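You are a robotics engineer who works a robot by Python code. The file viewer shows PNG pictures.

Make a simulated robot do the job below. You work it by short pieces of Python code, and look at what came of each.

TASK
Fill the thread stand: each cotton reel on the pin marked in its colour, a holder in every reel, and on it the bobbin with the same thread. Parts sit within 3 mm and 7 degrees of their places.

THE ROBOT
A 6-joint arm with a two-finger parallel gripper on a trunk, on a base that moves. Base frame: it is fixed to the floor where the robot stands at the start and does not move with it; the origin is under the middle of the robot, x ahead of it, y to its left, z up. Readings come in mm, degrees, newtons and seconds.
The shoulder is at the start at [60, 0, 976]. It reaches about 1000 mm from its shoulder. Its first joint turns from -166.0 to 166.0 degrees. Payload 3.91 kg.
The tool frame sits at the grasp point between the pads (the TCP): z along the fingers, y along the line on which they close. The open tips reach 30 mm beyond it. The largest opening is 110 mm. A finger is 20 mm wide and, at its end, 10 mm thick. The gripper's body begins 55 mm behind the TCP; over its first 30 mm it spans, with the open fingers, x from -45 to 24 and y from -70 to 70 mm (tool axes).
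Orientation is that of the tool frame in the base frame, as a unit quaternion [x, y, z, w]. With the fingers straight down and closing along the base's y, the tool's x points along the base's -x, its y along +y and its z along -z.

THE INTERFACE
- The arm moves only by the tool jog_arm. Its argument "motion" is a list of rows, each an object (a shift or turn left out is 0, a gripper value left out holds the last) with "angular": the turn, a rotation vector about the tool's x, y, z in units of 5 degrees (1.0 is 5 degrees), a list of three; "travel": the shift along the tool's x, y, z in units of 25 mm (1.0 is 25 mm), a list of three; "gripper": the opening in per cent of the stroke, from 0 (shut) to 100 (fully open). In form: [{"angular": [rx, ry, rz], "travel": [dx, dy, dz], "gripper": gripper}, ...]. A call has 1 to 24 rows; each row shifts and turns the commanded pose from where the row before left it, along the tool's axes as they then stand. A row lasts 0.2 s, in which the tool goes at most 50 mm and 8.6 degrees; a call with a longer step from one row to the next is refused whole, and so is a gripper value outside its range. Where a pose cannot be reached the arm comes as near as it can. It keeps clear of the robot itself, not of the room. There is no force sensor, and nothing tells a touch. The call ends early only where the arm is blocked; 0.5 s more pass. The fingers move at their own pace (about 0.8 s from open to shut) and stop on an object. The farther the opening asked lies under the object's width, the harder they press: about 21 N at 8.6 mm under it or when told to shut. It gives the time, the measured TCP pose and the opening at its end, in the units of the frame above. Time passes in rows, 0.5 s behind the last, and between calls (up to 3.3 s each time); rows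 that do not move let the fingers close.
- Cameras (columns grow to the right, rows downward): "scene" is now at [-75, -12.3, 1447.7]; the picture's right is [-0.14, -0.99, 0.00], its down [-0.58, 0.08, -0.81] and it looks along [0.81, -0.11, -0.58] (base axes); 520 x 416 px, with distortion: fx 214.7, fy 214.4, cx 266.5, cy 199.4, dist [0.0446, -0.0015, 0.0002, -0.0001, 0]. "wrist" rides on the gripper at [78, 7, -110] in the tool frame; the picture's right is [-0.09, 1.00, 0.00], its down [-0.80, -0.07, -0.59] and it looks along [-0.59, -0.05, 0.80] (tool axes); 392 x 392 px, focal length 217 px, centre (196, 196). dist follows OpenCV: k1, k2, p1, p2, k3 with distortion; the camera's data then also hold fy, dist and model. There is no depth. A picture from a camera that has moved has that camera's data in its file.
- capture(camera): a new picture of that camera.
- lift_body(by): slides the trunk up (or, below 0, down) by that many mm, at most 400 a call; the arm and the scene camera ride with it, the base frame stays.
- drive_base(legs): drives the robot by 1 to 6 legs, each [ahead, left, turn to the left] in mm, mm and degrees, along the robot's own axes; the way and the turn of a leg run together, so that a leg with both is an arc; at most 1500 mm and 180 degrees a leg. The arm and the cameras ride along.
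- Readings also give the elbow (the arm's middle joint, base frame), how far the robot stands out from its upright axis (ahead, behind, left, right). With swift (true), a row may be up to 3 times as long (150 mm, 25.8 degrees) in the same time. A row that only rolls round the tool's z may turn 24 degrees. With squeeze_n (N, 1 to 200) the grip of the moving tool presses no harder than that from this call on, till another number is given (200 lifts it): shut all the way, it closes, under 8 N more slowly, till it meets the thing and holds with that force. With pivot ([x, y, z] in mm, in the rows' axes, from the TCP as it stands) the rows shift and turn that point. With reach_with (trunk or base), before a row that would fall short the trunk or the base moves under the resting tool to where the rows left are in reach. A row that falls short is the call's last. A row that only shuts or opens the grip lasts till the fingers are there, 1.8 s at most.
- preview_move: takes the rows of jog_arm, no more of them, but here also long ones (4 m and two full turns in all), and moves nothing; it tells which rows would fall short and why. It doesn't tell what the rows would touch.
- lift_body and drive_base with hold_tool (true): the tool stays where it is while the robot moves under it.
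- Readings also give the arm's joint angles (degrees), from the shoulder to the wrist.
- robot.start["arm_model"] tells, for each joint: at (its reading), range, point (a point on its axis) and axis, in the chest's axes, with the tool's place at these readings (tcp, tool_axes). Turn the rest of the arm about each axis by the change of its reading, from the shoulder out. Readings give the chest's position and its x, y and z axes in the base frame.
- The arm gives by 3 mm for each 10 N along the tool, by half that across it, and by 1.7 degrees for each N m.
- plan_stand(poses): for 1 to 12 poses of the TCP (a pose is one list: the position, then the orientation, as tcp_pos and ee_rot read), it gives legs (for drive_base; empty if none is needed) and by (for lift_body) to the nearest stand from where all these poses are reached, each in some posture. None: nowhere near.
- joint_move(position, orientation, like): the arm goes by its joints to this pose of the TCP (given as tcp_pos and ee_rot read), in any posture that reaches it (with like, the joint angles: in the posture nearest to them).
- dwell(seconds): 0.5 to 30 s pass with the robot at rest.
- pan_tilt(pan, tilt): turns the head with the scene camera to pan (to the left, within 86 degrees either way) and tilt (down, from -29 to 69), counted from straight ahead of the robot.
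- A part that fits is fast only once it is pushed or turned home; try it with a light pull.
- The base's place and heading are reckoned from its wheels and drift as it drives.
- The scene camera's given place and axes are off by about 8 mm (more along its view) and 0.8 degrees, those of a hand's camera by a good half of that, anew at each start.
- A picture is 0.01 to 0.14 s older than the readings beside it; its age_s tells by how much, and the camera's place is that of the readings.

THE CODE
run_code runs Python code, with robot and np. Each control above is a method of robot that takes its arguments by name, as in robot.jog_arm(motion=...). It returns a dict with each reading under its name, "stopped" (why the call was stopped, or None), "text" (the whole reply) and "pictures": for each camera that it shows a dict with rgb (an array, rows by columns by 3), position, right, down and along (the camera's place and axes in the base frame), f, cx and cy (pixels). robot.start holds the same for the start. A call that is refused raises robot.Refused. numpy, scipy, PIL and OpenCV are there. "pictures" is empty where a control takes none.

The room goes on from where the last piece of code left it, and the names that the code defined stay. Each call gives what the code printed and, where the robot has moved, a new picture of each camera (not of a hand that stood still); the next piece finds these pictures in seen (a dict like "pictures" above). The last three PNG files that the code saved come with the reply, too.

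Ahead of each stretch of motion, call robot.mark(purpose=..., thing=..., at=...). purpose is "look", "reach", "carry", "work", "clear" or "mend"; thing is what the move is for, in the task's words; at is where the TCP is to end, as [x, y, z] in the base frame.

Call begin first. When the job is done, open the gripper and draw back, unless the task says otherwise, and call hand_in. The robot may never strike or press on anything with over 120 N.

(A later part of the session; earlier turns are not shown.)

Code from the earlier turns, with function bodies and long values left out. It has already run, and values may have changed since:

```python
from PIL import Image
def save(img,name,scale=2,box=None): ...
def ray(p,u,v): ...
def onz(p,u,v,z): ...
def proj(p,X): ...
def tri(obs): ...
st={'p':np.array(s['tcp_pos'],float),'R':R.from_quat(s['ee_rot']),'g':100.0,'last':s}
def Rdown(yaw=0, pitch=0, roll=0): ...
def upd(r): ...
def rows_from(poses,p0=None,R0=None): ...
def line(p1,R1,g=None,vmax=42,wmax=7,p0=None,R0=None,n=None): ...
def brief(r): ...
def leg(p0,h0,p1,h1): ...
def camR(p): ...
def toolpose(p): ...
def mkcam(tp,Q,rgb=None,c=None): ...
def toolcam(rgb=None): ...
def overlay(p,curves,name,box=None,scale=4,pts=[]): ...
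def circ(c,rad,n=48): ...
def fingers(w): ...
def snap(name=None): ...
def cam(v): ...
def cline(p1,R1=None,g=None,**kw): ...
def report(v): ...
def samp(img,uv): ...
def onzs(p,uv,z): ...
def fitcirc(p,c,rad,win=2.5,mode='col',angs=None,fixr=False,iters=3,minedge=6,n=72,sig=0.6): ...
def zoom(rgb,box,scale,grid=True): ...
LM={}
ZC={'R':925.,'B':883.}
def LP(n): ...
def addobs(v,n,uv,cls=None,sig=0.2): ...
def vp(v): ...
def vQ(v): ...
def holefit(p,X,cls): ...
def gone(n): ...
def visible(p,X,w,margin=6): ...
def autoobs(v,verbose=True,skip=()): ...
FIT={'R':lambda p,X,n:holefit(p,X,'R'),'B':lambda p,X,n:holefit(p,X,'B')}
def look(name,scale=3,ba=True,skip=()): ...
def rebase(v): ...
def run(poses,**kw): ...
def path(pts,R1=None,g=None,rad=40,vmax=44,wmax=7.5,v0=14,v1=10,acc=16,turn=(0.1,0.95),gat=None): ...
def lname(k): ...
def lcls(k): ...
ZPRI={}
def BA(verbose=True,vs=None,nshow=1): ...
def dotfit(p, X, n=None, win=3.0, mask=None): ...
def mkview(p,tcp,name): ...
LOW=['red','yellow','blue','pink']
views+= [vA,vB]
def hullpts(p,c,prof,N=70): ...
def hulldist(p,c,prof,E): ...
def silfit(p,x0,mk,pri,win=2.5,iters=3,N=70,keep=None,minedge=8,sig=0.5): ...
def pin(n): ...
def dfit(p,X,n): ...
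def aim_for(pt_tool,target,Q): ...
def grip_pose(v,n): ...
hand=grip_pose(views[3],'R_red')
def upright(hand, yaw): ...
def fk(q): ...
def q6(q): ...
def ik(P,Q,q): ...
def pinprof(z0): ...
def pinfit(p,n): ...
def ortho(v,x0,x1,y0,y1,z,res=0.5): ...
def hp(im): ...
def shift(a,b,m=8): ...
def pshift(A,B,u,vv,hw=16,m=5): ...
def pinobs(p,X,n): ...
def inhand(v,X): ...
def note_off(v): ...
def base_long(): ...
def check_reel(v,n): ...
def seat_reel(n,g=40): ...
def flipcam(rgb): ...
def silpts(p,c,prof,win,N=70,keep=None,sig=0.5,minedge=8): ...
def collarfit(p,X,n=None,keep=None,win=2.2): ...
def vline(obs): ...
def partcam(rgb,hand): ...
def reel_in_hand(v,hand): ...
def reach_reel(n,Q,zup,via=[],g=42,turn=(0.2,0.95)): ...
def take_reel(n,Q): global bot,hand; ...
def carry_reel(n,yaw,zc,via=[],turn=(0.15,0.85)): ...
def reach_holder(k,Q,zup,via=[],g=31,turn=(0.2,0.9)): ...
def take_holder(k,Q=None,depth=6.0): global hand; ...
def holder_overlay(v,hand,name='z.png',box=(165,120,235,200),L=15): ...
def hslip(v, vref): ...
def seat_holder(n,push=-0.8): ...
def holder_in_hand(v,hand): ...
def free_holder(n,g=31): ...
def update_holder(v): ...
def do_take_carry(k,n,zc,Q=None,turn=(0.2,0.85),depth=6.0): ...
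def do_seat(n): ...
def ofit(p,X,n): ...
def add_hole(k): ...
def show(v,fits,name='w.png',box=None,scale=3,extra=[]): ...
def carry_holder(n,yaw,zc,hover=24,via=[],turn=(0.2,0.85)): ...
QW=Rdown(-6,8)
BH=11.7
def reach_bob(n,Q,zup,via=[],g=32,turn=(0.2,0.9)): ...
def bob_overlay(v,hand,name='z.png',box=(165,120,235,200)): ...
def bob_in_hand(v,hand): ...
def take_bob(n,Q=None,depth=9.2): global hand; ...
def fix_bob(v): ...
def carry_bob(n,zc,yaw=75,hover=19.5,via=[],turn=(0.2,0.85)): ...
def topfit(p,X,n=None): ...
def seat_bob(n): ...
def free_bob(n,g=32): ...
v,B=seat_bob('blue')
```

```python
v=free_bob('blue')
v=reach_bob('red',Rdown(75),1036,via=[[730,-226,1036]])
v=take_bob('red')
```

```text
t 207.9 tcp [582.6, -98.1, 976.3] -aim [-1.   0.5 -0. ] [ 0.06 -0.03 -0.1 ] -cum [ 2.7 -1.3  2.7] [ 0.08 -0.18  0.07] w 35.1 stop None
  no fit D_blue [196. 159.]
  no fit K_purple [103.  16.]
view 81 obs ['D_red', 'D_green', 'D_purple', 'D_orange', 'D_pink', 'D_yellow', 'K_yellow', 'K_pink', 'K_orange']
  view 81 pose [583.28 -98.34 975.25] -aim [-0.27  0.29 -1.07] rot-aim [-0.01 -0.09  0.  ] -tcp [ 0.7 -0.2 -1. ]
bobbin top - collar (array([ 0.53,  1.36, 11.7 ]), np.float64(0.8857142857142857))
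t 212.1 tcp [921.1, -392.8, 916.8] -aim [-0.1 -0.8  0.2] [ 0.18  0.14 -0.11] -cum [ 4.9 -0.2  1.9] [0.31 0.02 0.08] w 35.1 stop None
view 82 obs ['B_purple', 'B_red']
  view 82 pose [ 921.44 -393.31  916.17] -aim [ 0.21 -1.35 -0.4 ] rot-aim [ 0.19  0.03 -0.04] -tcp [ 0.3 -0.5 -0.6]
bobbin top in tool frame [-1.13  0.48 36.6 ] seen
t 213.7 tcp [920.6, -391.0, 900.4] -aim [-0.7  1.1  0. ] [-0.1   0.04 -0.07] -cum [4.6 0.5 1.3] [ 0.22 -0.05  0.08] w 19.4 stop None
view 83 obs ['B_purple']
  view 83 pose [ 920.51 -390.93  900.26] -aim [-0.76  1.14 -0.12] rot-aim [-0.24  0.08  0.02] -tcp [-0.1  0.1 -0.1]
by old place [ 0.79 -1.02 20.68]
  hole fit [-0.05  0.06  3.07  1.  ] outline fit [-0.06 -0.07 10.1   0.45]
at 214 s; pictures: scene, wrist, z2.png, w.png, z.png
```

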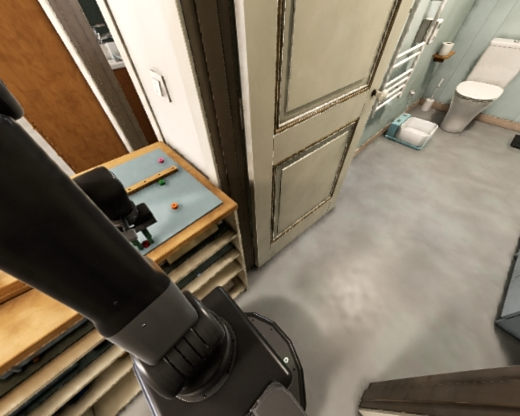

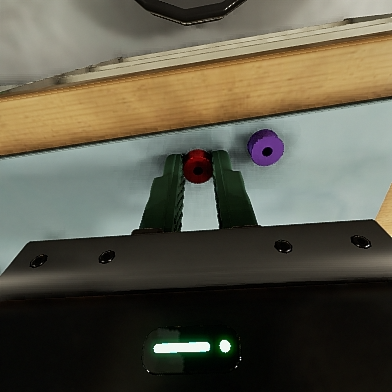

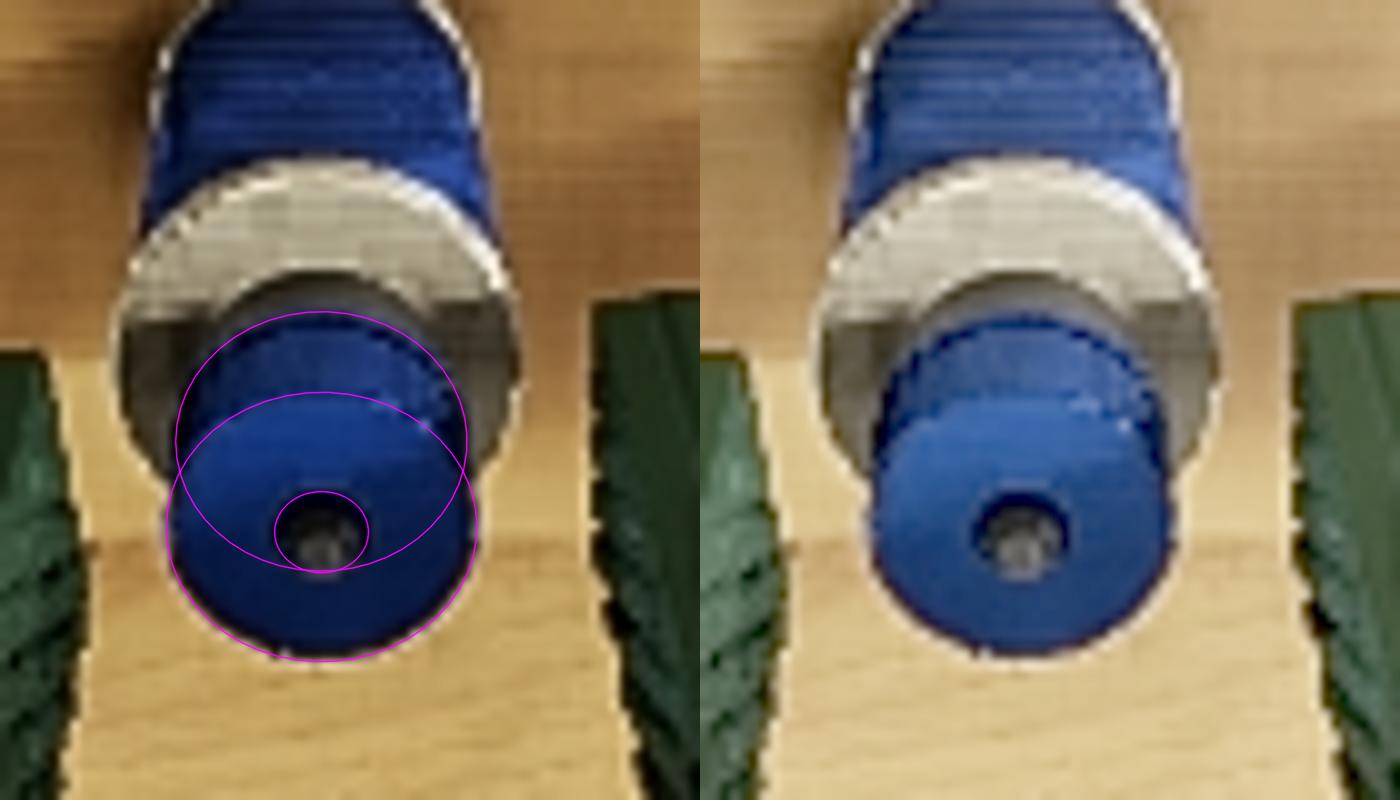

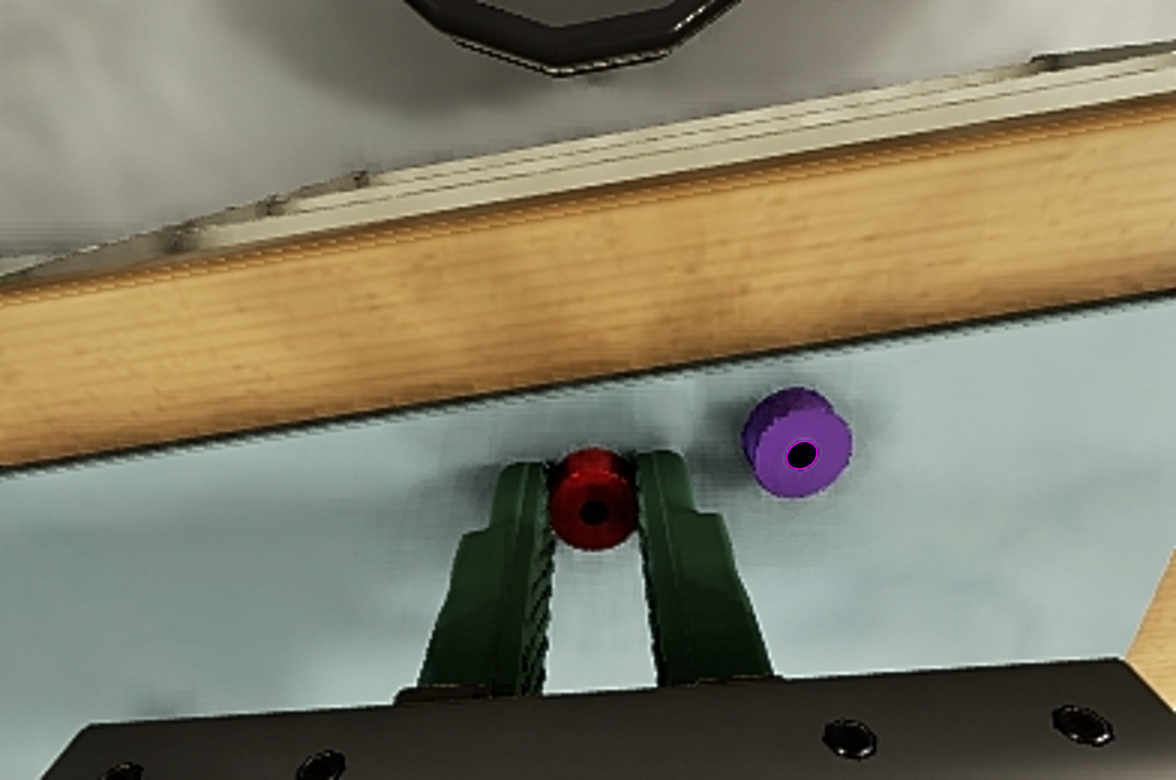

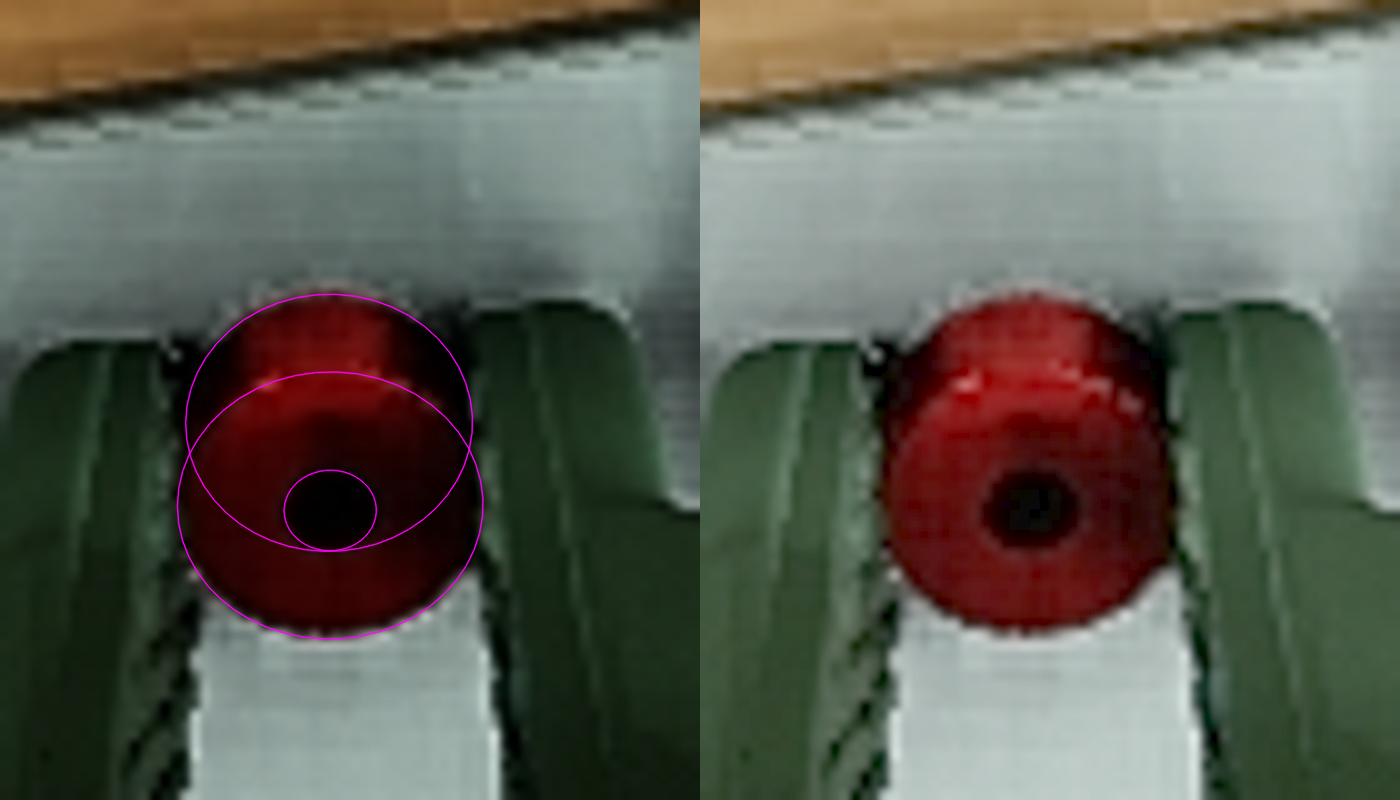

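```python
v=carry_bob('red',1005)
```

```text
t 217.2 tcp [714.6, -146.5, 997.2] -aim [-1.8  2.8 -0.4] [ 0.16  0.05 -0.11] -cum [1.4 0.8 0.9] [ 0.26 -0.06  0.09] w 19.4 stop None
  no fit D_red [196. 150.]
view 84 obs ['D_green', 'D_purple', 'D_blue', 'D_yellow', 'K_yellow', 'O_0', 'O_1', 'K_green']
  view 84 pose [ 715.46 -147.03  997.72] -aim [-0.92  2.24  0.07] rot-aim [0.04 0.02 0.02] -tcp [ 0.9 -0.5  0.5]
  hole fit [-0.02  0.06  3.01  1.  ] outline fit [ 0.03 -0.   10.01  0.43]
bobbin bottom - collar [-0.93  2.26 19.58]
at 217 s; pictures: scene, wrist, w.png, z.png
```

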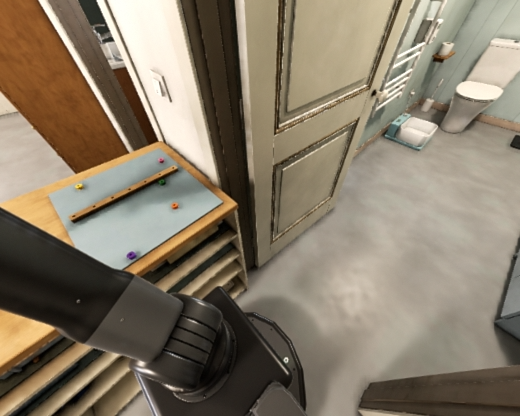

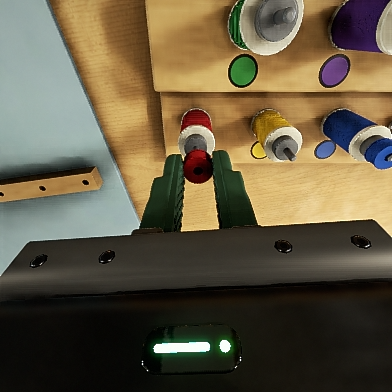

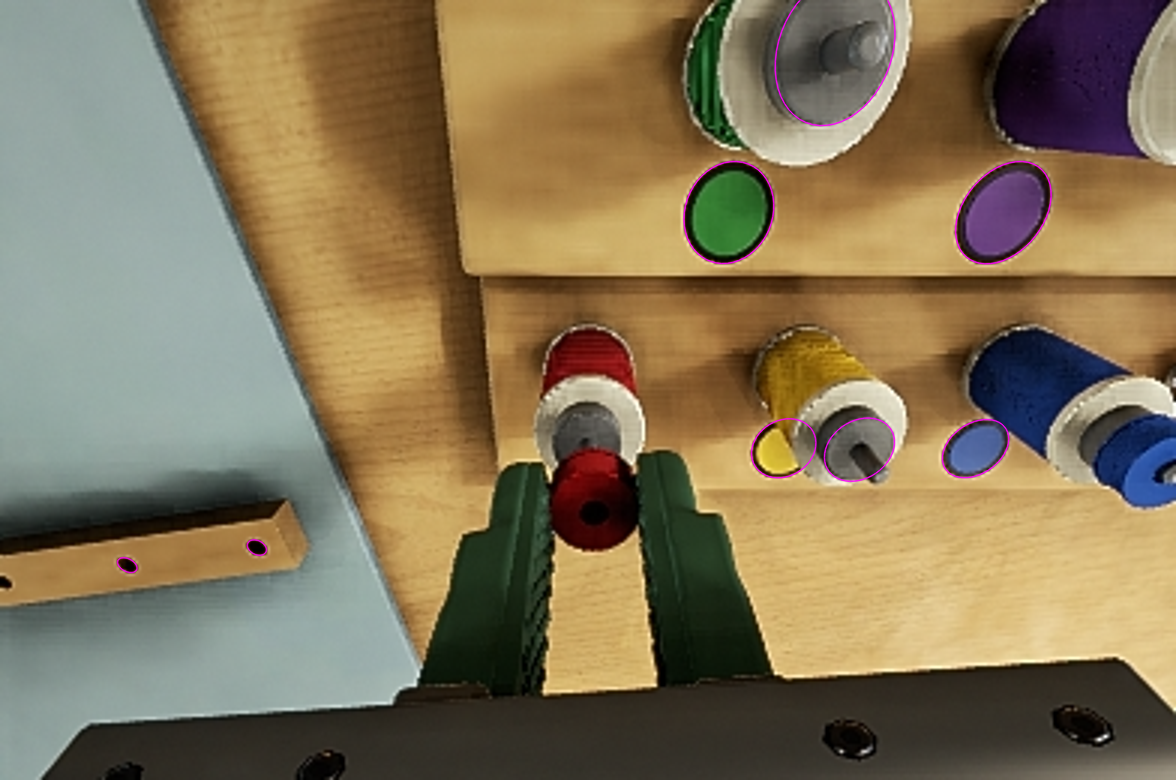

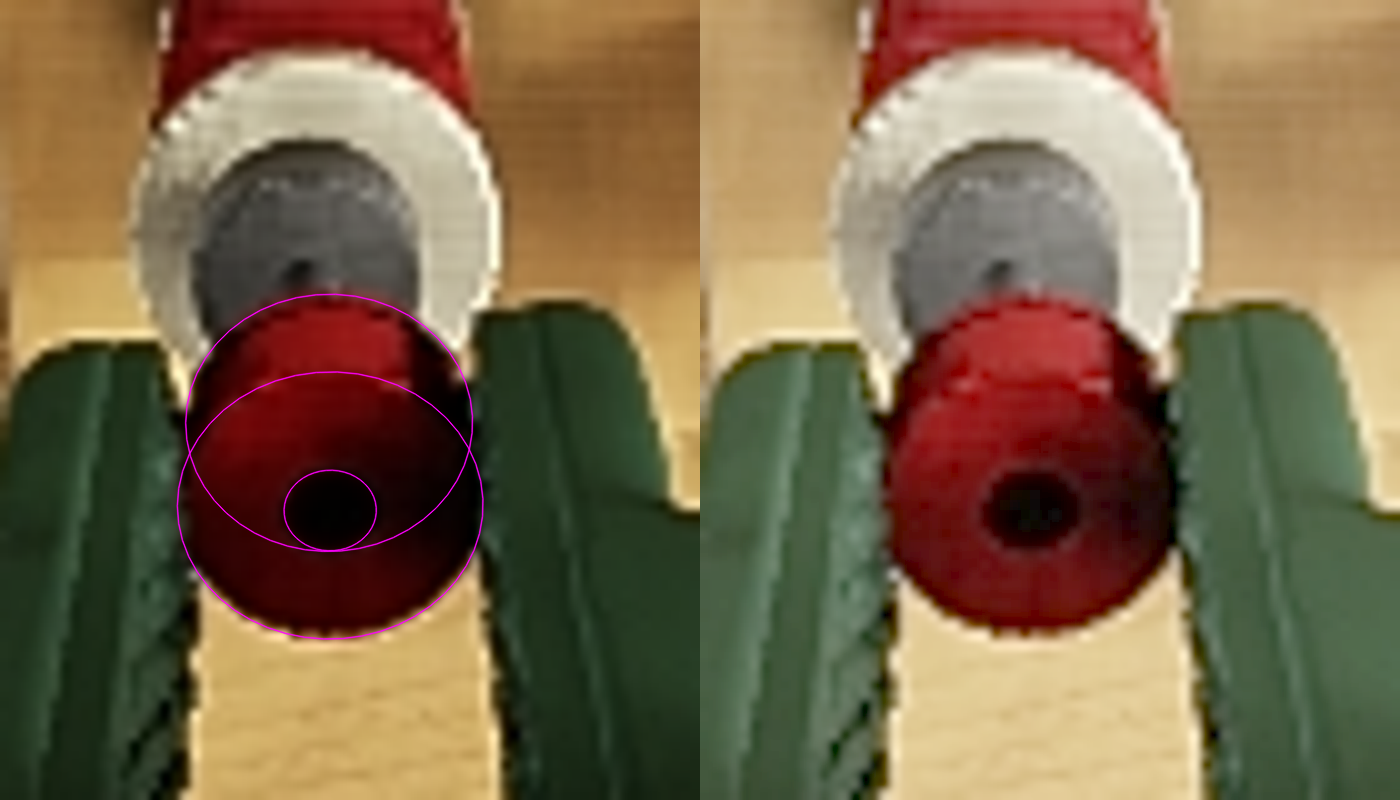

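```python
def seat_bob(n):
    v=views[-1];rebase(v);note_off(v);Q=vQ(v);K=LP('K_'+n);cb=hand['top']+BH*hand['axis']
    h0=(vp(v)+Q.apply(cb))[2]-K[2];ce=np.r_[0.7*(pin(n)-K)[:2],0]
    hs=[max(17,h0-0.4*(h0-15.5)),16.5,15,13,10,6,2.5,0.3,-0.4]
    run([(aim_for(cb,K+[0,0,h]+ce*np.clip((12-h)/9,0,1),Q),Q,0) for h in hs])
    gone('K_'+n)
    v=look('bobbin down '+n);B=vp(v)+vQ(v).apply(cb)-K
    print('bobbin bottom - collar',B.round(2));bob_overlay(v,hand);return v,B
def do_bob(n):
    v,B=seat_bob(n);d=fix_bob(v);assert abs(B[2])<1.8 and np.abs(d).max()<0.6,(B,d)
    v=free_bob(n)
    if 'T_'+n in LM: print('bobbin - pin',(LP('T_'+n)-pin(n)).round(2))
    return v
v=do_bob('red')
v=reach_bob('yellow',Rdown(75),1015)
v=take_bob('yellow')
```

```text
t 219.4 tcp [718.5, -149.5, 978.8] -aim [ 2.7 -1.   1.1] [ 0.12  0.03 -0.13] -cum [ 4.9 -0.6  2.4] [ 0.26 -0.06  0.09] w 19.4 stop None
  no fit D_red [199. 159.]
view 85 obs ['D_green', 'D_purple', 'D_blue', 'D_yellow', 'K_yellow', 'O_0', 'O_1', 'K_green']
  view 85 pose [ 717.5  -149.49  978.14] -aim [ 1.65 -0.95  0.4 ] rot-aim [ 0.06  0.08 -0.  ] -tcp [-1.   0.  -0.7]
bobbin bottom - collar [ 1.06 -0.16  0.  ]
  hole fit [-0.08  0.07  3.04  0.78] outline fit [ 0.07 -0.07  9.97  0.34]
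t 220.0 tcp [719.0, -149.4, 978.9] -aim [1.5 0.1 0.8] [-0.12 -0.19 -0.13] -cum [ 5.4 -0.5  2.5] [ 0.08 -0.2   0.09] w 35.0 stop None
  no fit D_red [200. 159.]
  no fit K_green [301.  18.]
view 86 obs ['D_green', 'D_purple', 'D_blue', 'D_yellow', 'K_yellow', 'O_0', 'O_1']
  view 86 pose [ 718.03 -149.38  978.2 ] -aim [0.54 0.11 0.07] rot-aim [-0.08 -0.01  0.01] -tcp [-1.   0.  -0.7]
bobbin top - collar (array([ 0.47,  0.17, 11.72]), np.float64(0.8571428571428571))
bobbin - pin [ 1.28 -0.89 75.52]
t 223.1 tcp [945.5, 5.0, 919.2] -aim [0.5 0.3 2.6] [ 0.09  0.07 -0.11] -cum [4.1 0.4 4.9] [ 0.24 -0.04  0.06] w 35.0 stop None
view 87 obs ['B_yellow']
  view 87 pose [945.05   4.96 919.17] -aim [0.01 0.26 2.61] rot-aim [0.01 0.11 0.02] -tcp [-0.5 -0.  -0. ]
bobbin top in tool frame [ 0.17 -0.12 39.62] seen
t 224.7 tcp [945.5, 5.9, 897.2] -aim [ 0.4  1.1 -3.2] [-0.17 -0.09 -0.14] -cum [4.  1.6 1.7] [-0.01 -0.08  0.06] w 19.5 stop None
view 88 obs []
by old place [ 0.67  0.04 18.1 ]
  hole fit [-0.13  0.13  3.05  1.  ] outline fit [-0.14  0.19 10.02  0.33]
at 225 s; pictures: scene, wrist, z2.png, w.png, z.png
```

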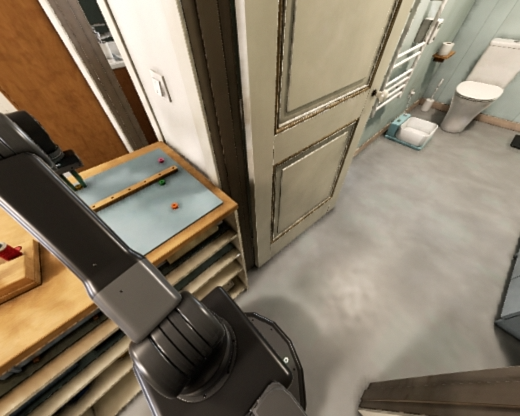

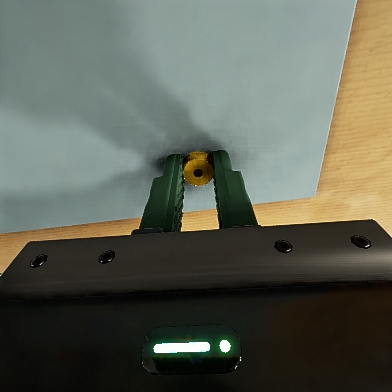

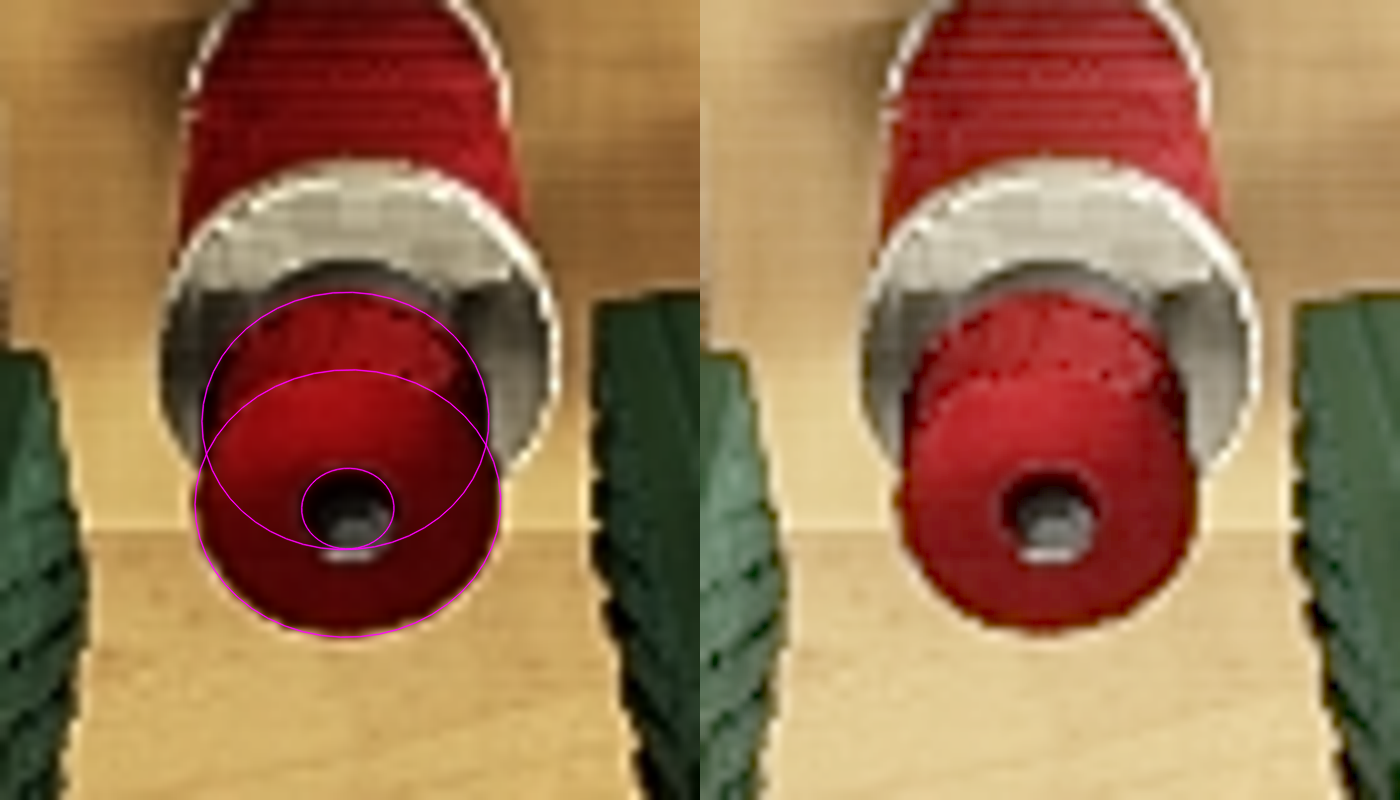

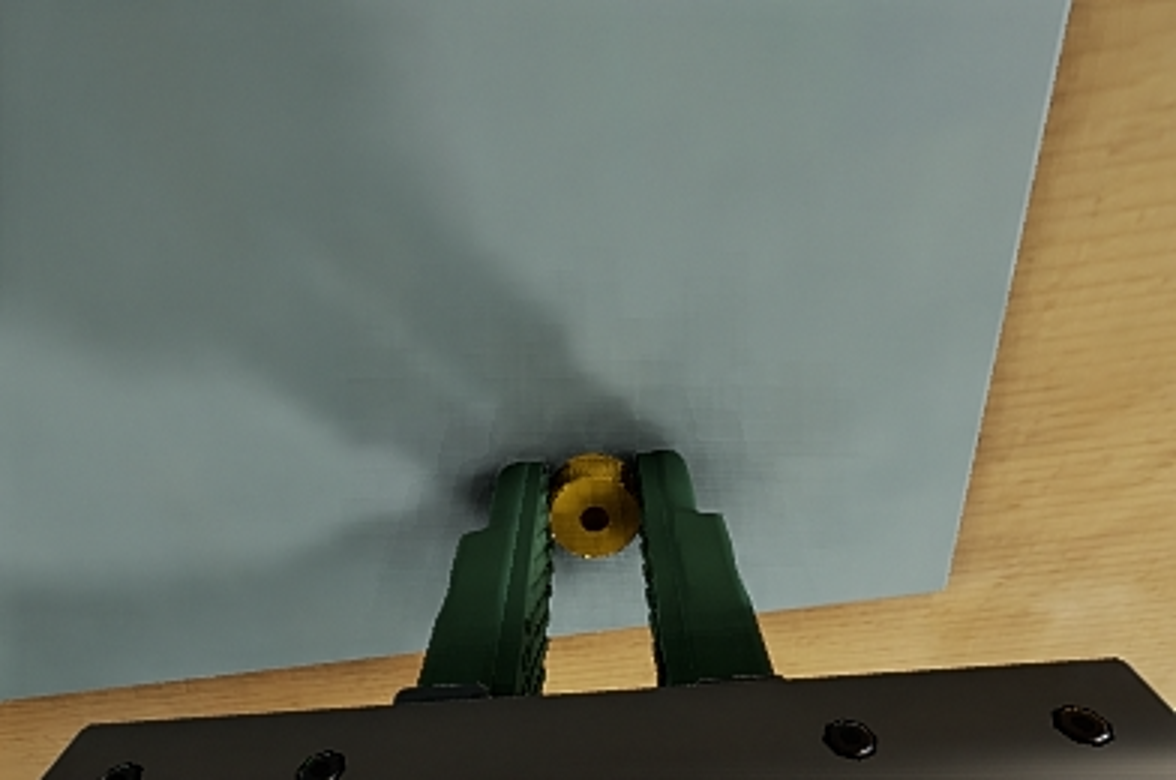

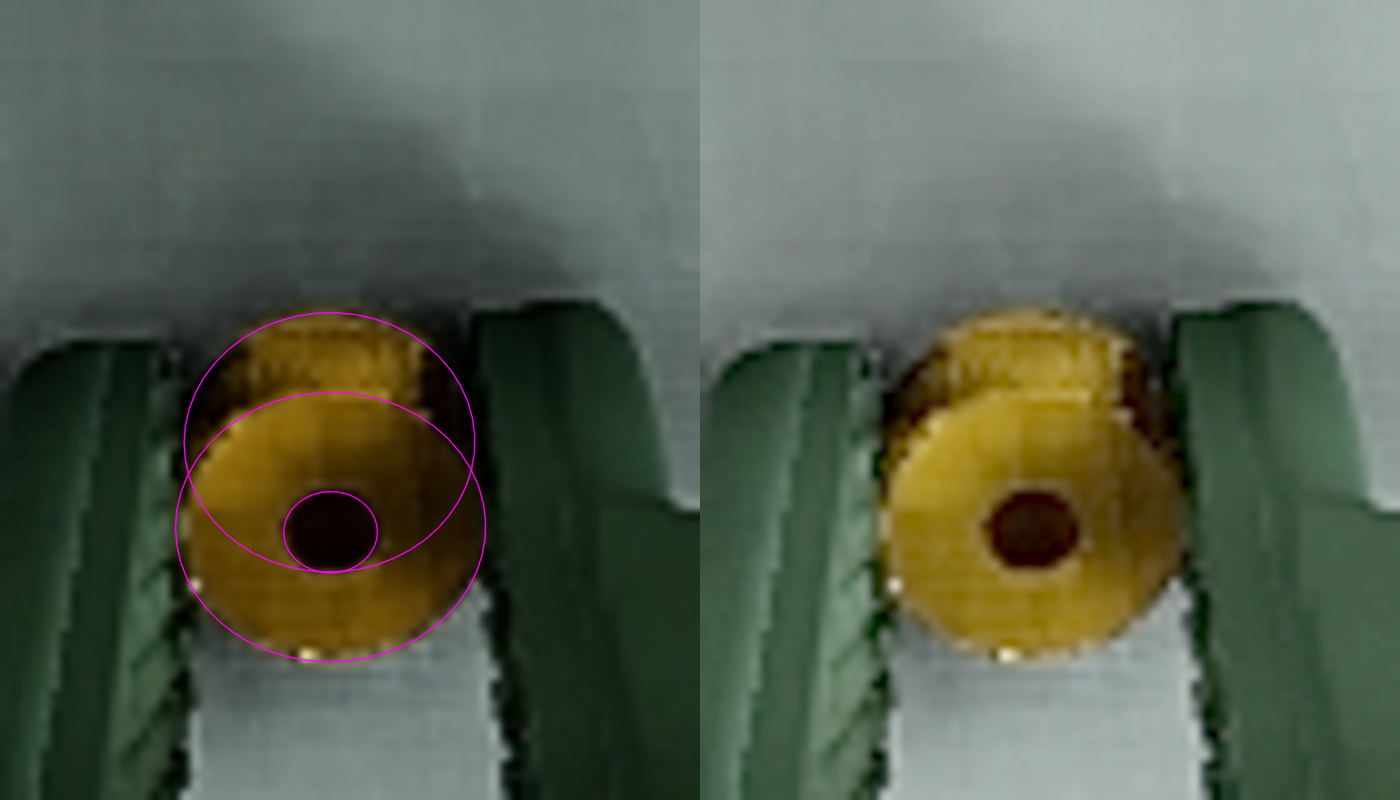

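```python
v=carry_bob('yellow',1005)
```

```text
t 227.8 tcp [648.9, -124.5, 997.3] -aim [-1.9 -0.7  2.3] [ 0.05 -0.04 -0.11] -cum [ 2.2 -2.4  3.7] [ 0.17 -0.11  0.07] w 19.5 stop None
  no fit D_yellow [196. 152.]
view 89 obs ['D_red', 'D_green', 'D_purple', 'D_orange', 'D_pink', 'D_blue', 'O_0', 'K_pink', 'K_purple', 'K_green', 'T_blue', 'T_red']
  view 89 pose [ 648.03 -123.77  996.91] -aim [-2.79 -0.01  1.9 ] rot-aim [ 0.04 -0.01 -0.03] -tcp [-0.9  0.7 -0.4]
  hole fit [-0.12  0.17  3.01  1.  ] outline fit [-0.22  0.1  10.06  0.39]
bobbin bottom - collar [-2.98 -0.11 21.42]
at 228 s; pictures: scene, wrist, w.png, z.png
```

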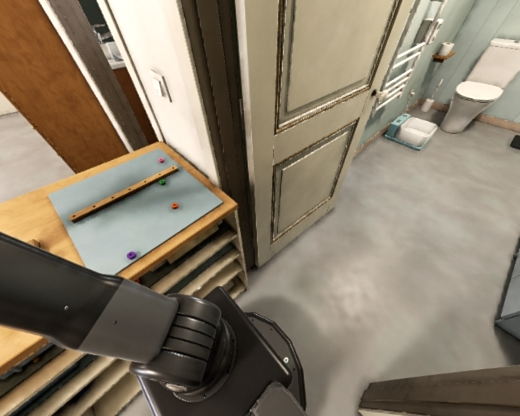

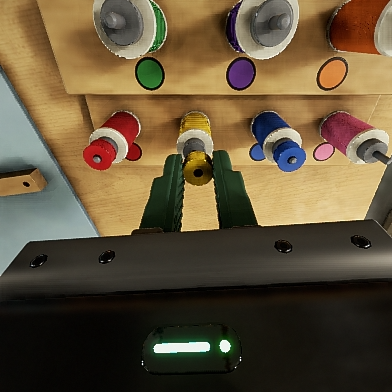

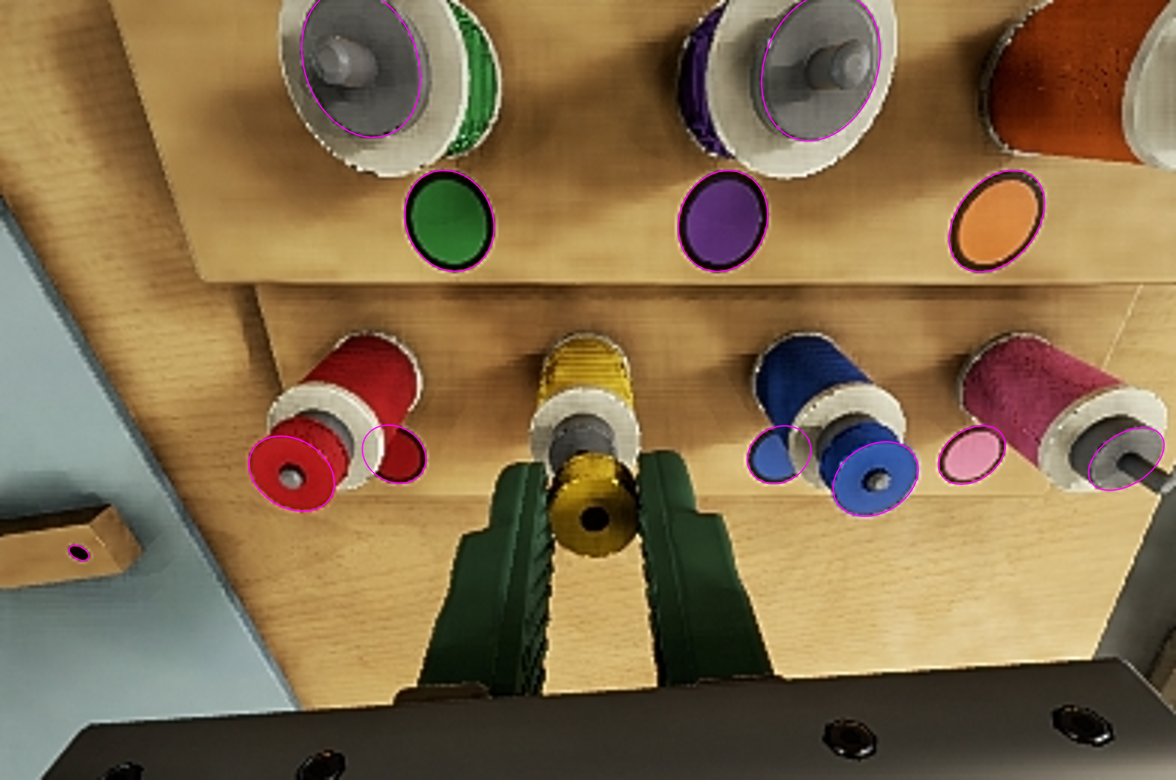

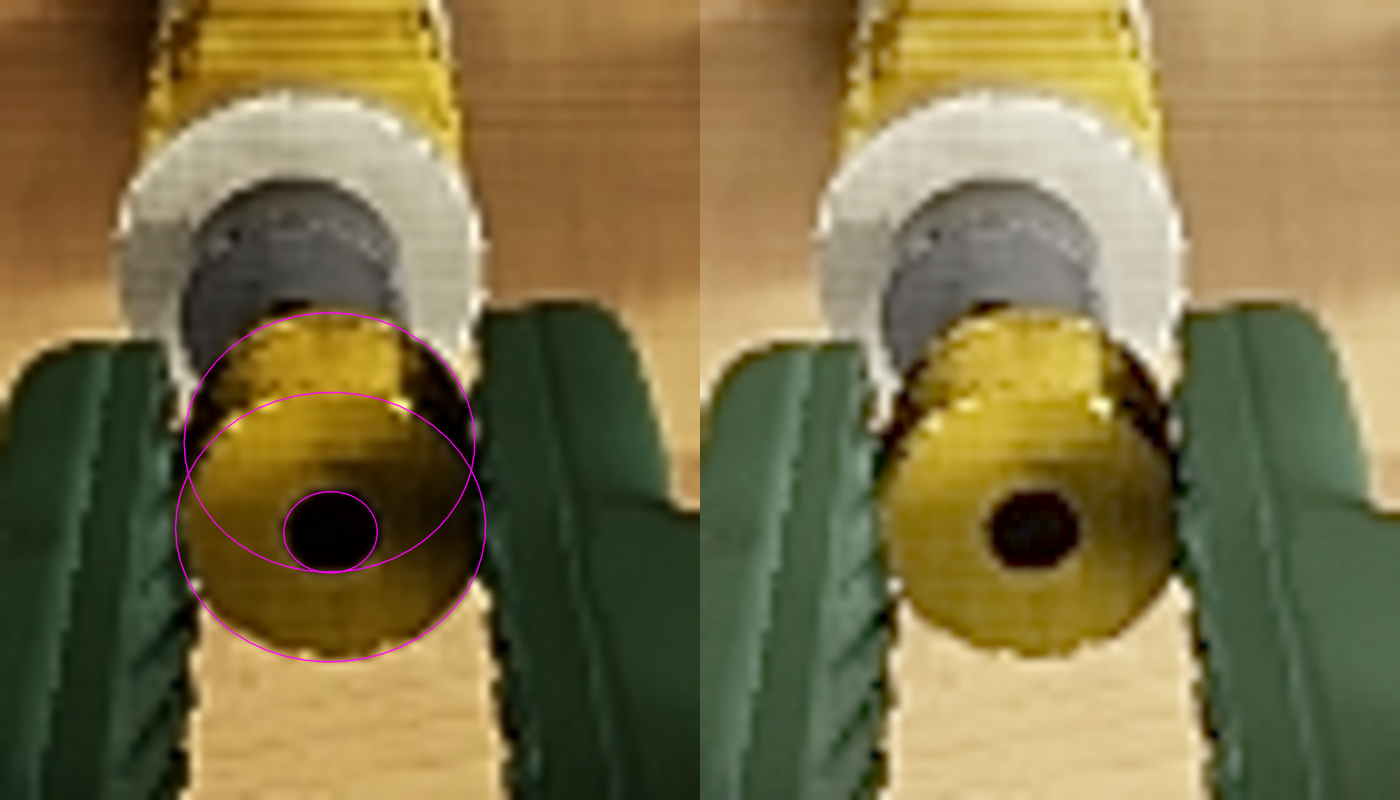

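```python
def seat_bob(n):
    v=views[-1];d0=vp(v)-v['cmd'][0];rebase(v);note_off(v);Q=vQ(v);K=LP('K_'+n);cb=hand['top']+BH*hand['axis']
    h0=(vp(v)+Q.apply(cb))[2]-K[2];ce=np.r_[0.7*(pin(n)-K)[:2],0];d0[2]*=0.5
    hs=[max(17,h0-0.4*(h0-15.5)),16.5,15,13,10,6,2.5,0.3,-0.4]
    run([(aim_for(cb,K+[0,0,h]+ce*np.clip((12-h)/9,0,1)+d0*(1-np.exp(-(0.2*i+0.3)/3.0)),Q),Q,0) for i,h in enumerate(hs)])
    gone('K_'+n)
    v=look('bobbin down '+n);B=vp(v)+vQ(v).apply(cb)-K
    print('bobbin bottom - collar',B.round(2));bob_overlay(v,hand);return v,B
def take_bob(n,Q=None,depth=8.8):
    global hand
    k='B_'+n;v=views[-1];assert k in v['obs'];d0=vp(v)-v['cmd'][0];rebase(v);note_off(v);X=LP(k);Q=Q or vQ(v)
    T=X-[0,0,depth]-Q.apply([0,0,30])+0.4*d0
    P=path([T],Q,None,vmax=8,v1=5);P.append((P[-1][0],P[-1][1],0))
    run(P);gone(k)
    v=look('grip '+k);Qi=vQ(v).inv();hand=dict(top=inhand(v,X),axis=Qi.apply([0,0,-1]));hand['axis'][1]=0
    print('by old place',hand['top'].round(2));hand['top'][1]=0;bob_in_hand(v,hand);bob_overlay(v,hand)
    assert 17<v['w']<21.5
    return v
v=do_bob('yellow')
v=reach_bob('pink',QW,1020,turn=(0.12,0.72))
```

```text
t 229.8 tcp [650.7, -125.8, 975.6] -aim [ 1.6 -2.   0.1] [ 0.08 -0.12 -0.08] -cum [ 3.  -3.6  3.4] [ 0.24 -0.2   0.07] w 19.5 stop None
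  no fit D_yellow [199. 161.]
  no fit K_green [112.  21.]
view 90 obs ['D_red', 'D_green', 'D_purple', 'D_orange', 'D_pink', 'D_blue', 'O_0', 'K_purple', 'T_blue', 'T_red']
  view 90 pose [ 650.58 -124.69  976.09] -aim [ 1.49 -0.87  0.56] rot-aim [ 0.1  -0.02 -0.03] -tcp [-0.1  1.1  0.5]
bobbin bottom - collar [-0.42 -0.97  0.6 ]
  hole fit [0.2  0.11 3.16 0.78] outline fit [-0.04 -0.09 10.09  0.38]
t 231.1 tcp [652.6, -124.1, 975.4] -aim [ 2.   0.6 -0.7] [-0.12 -0.17 -0.05] -cum [ 4.9 -1.9  3.2] [ 0.14 -0.27  0.07] w 35.3 stop None
  no fit D_yellow [200. 160.]
  no fit K_green [115.  16.]
view 91 obs ['D_red', 'D_green', 'D_purple', 'D_orange', 'D_pink', 'D_blue', 'O_0', 'K_purple', 'T_blue', 'T_red']
  view 91 pose [ 651.78 -124.7   974.88] -aim [ 1.21 -0.01 -1.21] rot-aim [-0.1  -0.07  0.06] -tcp [-0.8 -0.6 -0.5]
bobbin top - collar (array([ 0.18, -0.62, 11.84]), np.float64(0.8285714285714286))
bobbin - pin [ 1.06 -0.4  75.62]
t 236.2 tcp [1201.3, -109.4, 916.1] -aim [-0.6 -1.8 -0.2] [ 0.08  0.07 -0.09] -cum [ 3.1 -0.3  2.8] [0.22 0.01 0.1 ] w 35.3 stop None
view 92 obs ['B_pink', 'O_5', 'O_6']
  view 92 pose [1201.48 -109.11  915.89] -aim [-0.37 -1.54 -0.39] rot-aim [ 0.07  0.13 -0.09] -tcp [ 0.2  0.3 -0.2]
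bobbin top in tool frame [ 0.64  1.4  36.43] seen
at 236 s; pictures: scene, wrist, z.png, z2.png, w.png
```

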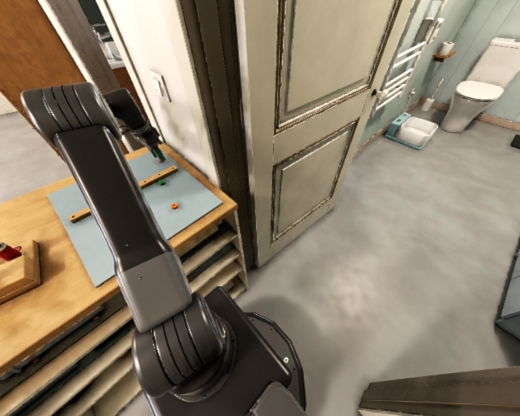

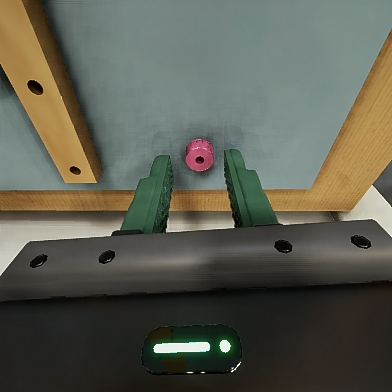

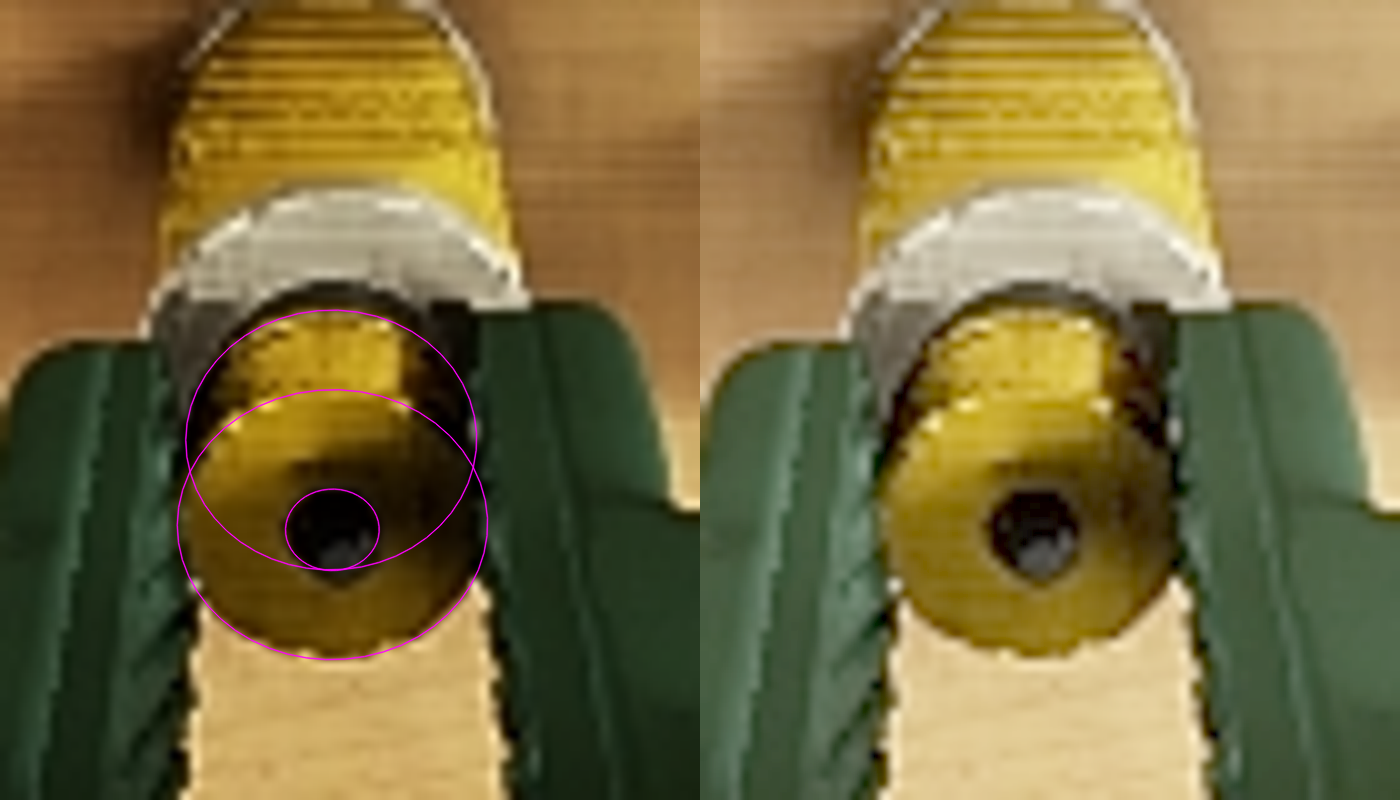

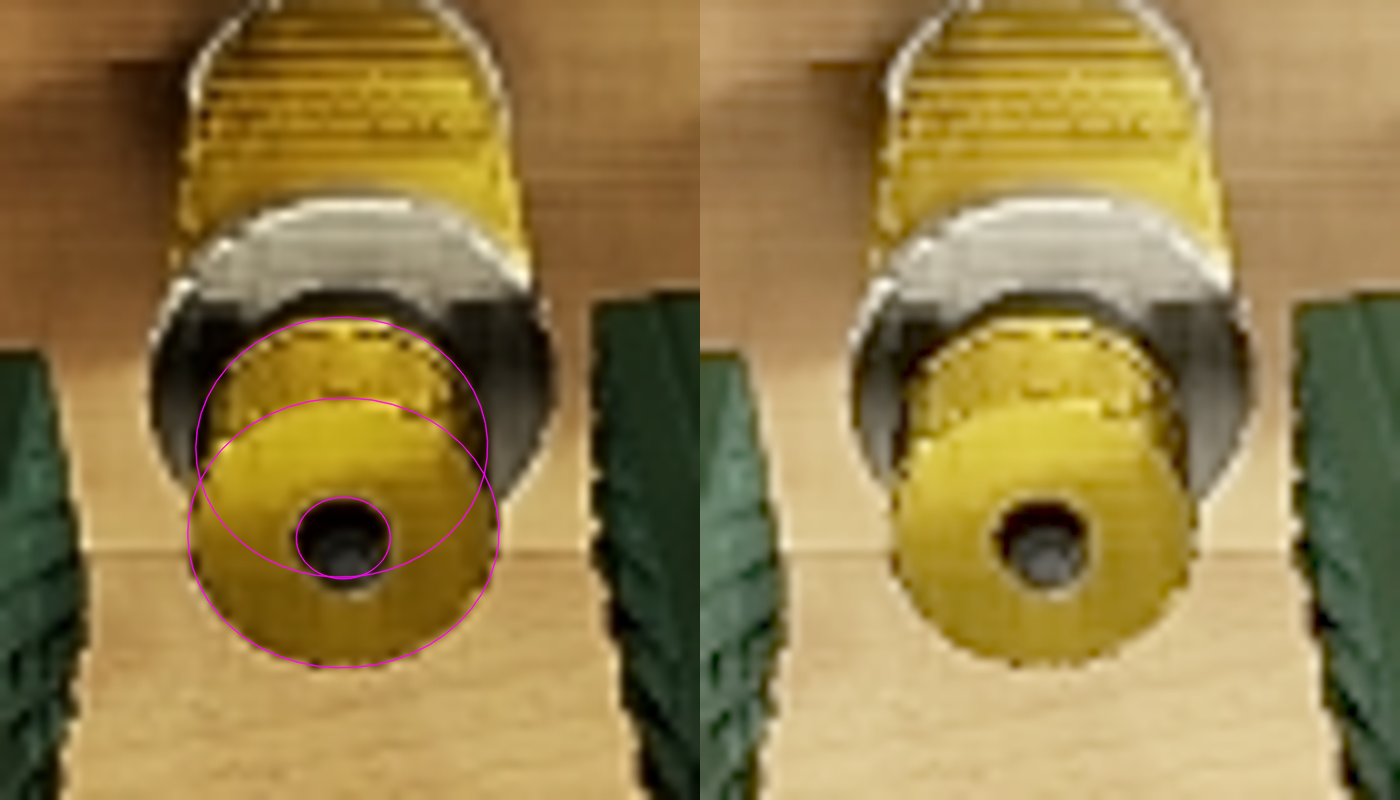

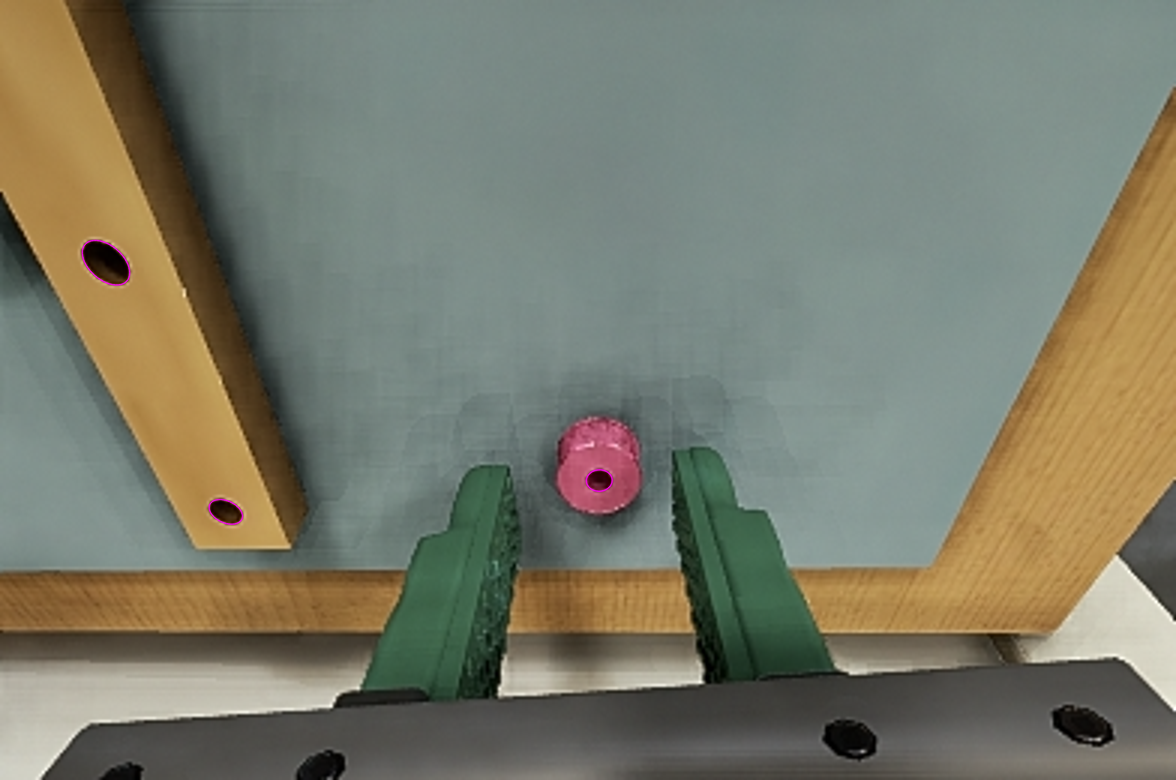

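```python
v=take_bob('pink',QW,depth=8.0)
v=carry_bob('pink',1005,turn=(0.22,0.88))
```

```text
t 237.8 tcp [1203.0, -108.7, 901.5] -aim [ 1.3 -0.4  0.2] [-0.03  0.08 -0.09] -cum [ 4.6 -0.3  2.8] [0.18 0.14 0.  ] w 19.4 stop None
view 93 obs ['O_5', 'O_6']
  view 93 pose [1202.04 -108.87  901.35] -aim [ 0.38 -0.54  0.08] rot-aim [-0.05  0.09 -0.06] -tcp [-1.  -0.2 -0.2]
by old place [-0.8   1.15 21.95]
  hole fit [0.12 0.04 3.08 1.  ] outline fit [ 0.03  0.13 10.16  0.4 ]
t 243.0 tcp [518.1, -77.2, 999.1] -aim [0.3 1.7 0.3] [ 0.46  0.01 -0.15] -cum [ 3.4 -0.9  2.9] [ 0.59 -0.01  0.01] w 19.4 stop None
  no fit D_blue [130. 136.]
view 94 obs ['D_purple', 'D_orange', 'D_pink', 'D_yellow', 'K_orange', 'T_blue']
  outlier 94 D_pink [-0.57 -3.03]
  view 94 pose [518.28 -77.32 999.14] -aim [0.45 1.59 0.36] rot-aim [ 0.53 -0.11 -0.06] -tcp [ 0.2 -0.1  0. ]
  hole fit [0.08 0.04 3.   1.  ] outline fit [-0.01 -0.02  9.99  0.41]
bobbin bottom - collar [ 0.53  1.92 19.88]
at 243 s; pictures: scene, wrist, w.png, z.png
```

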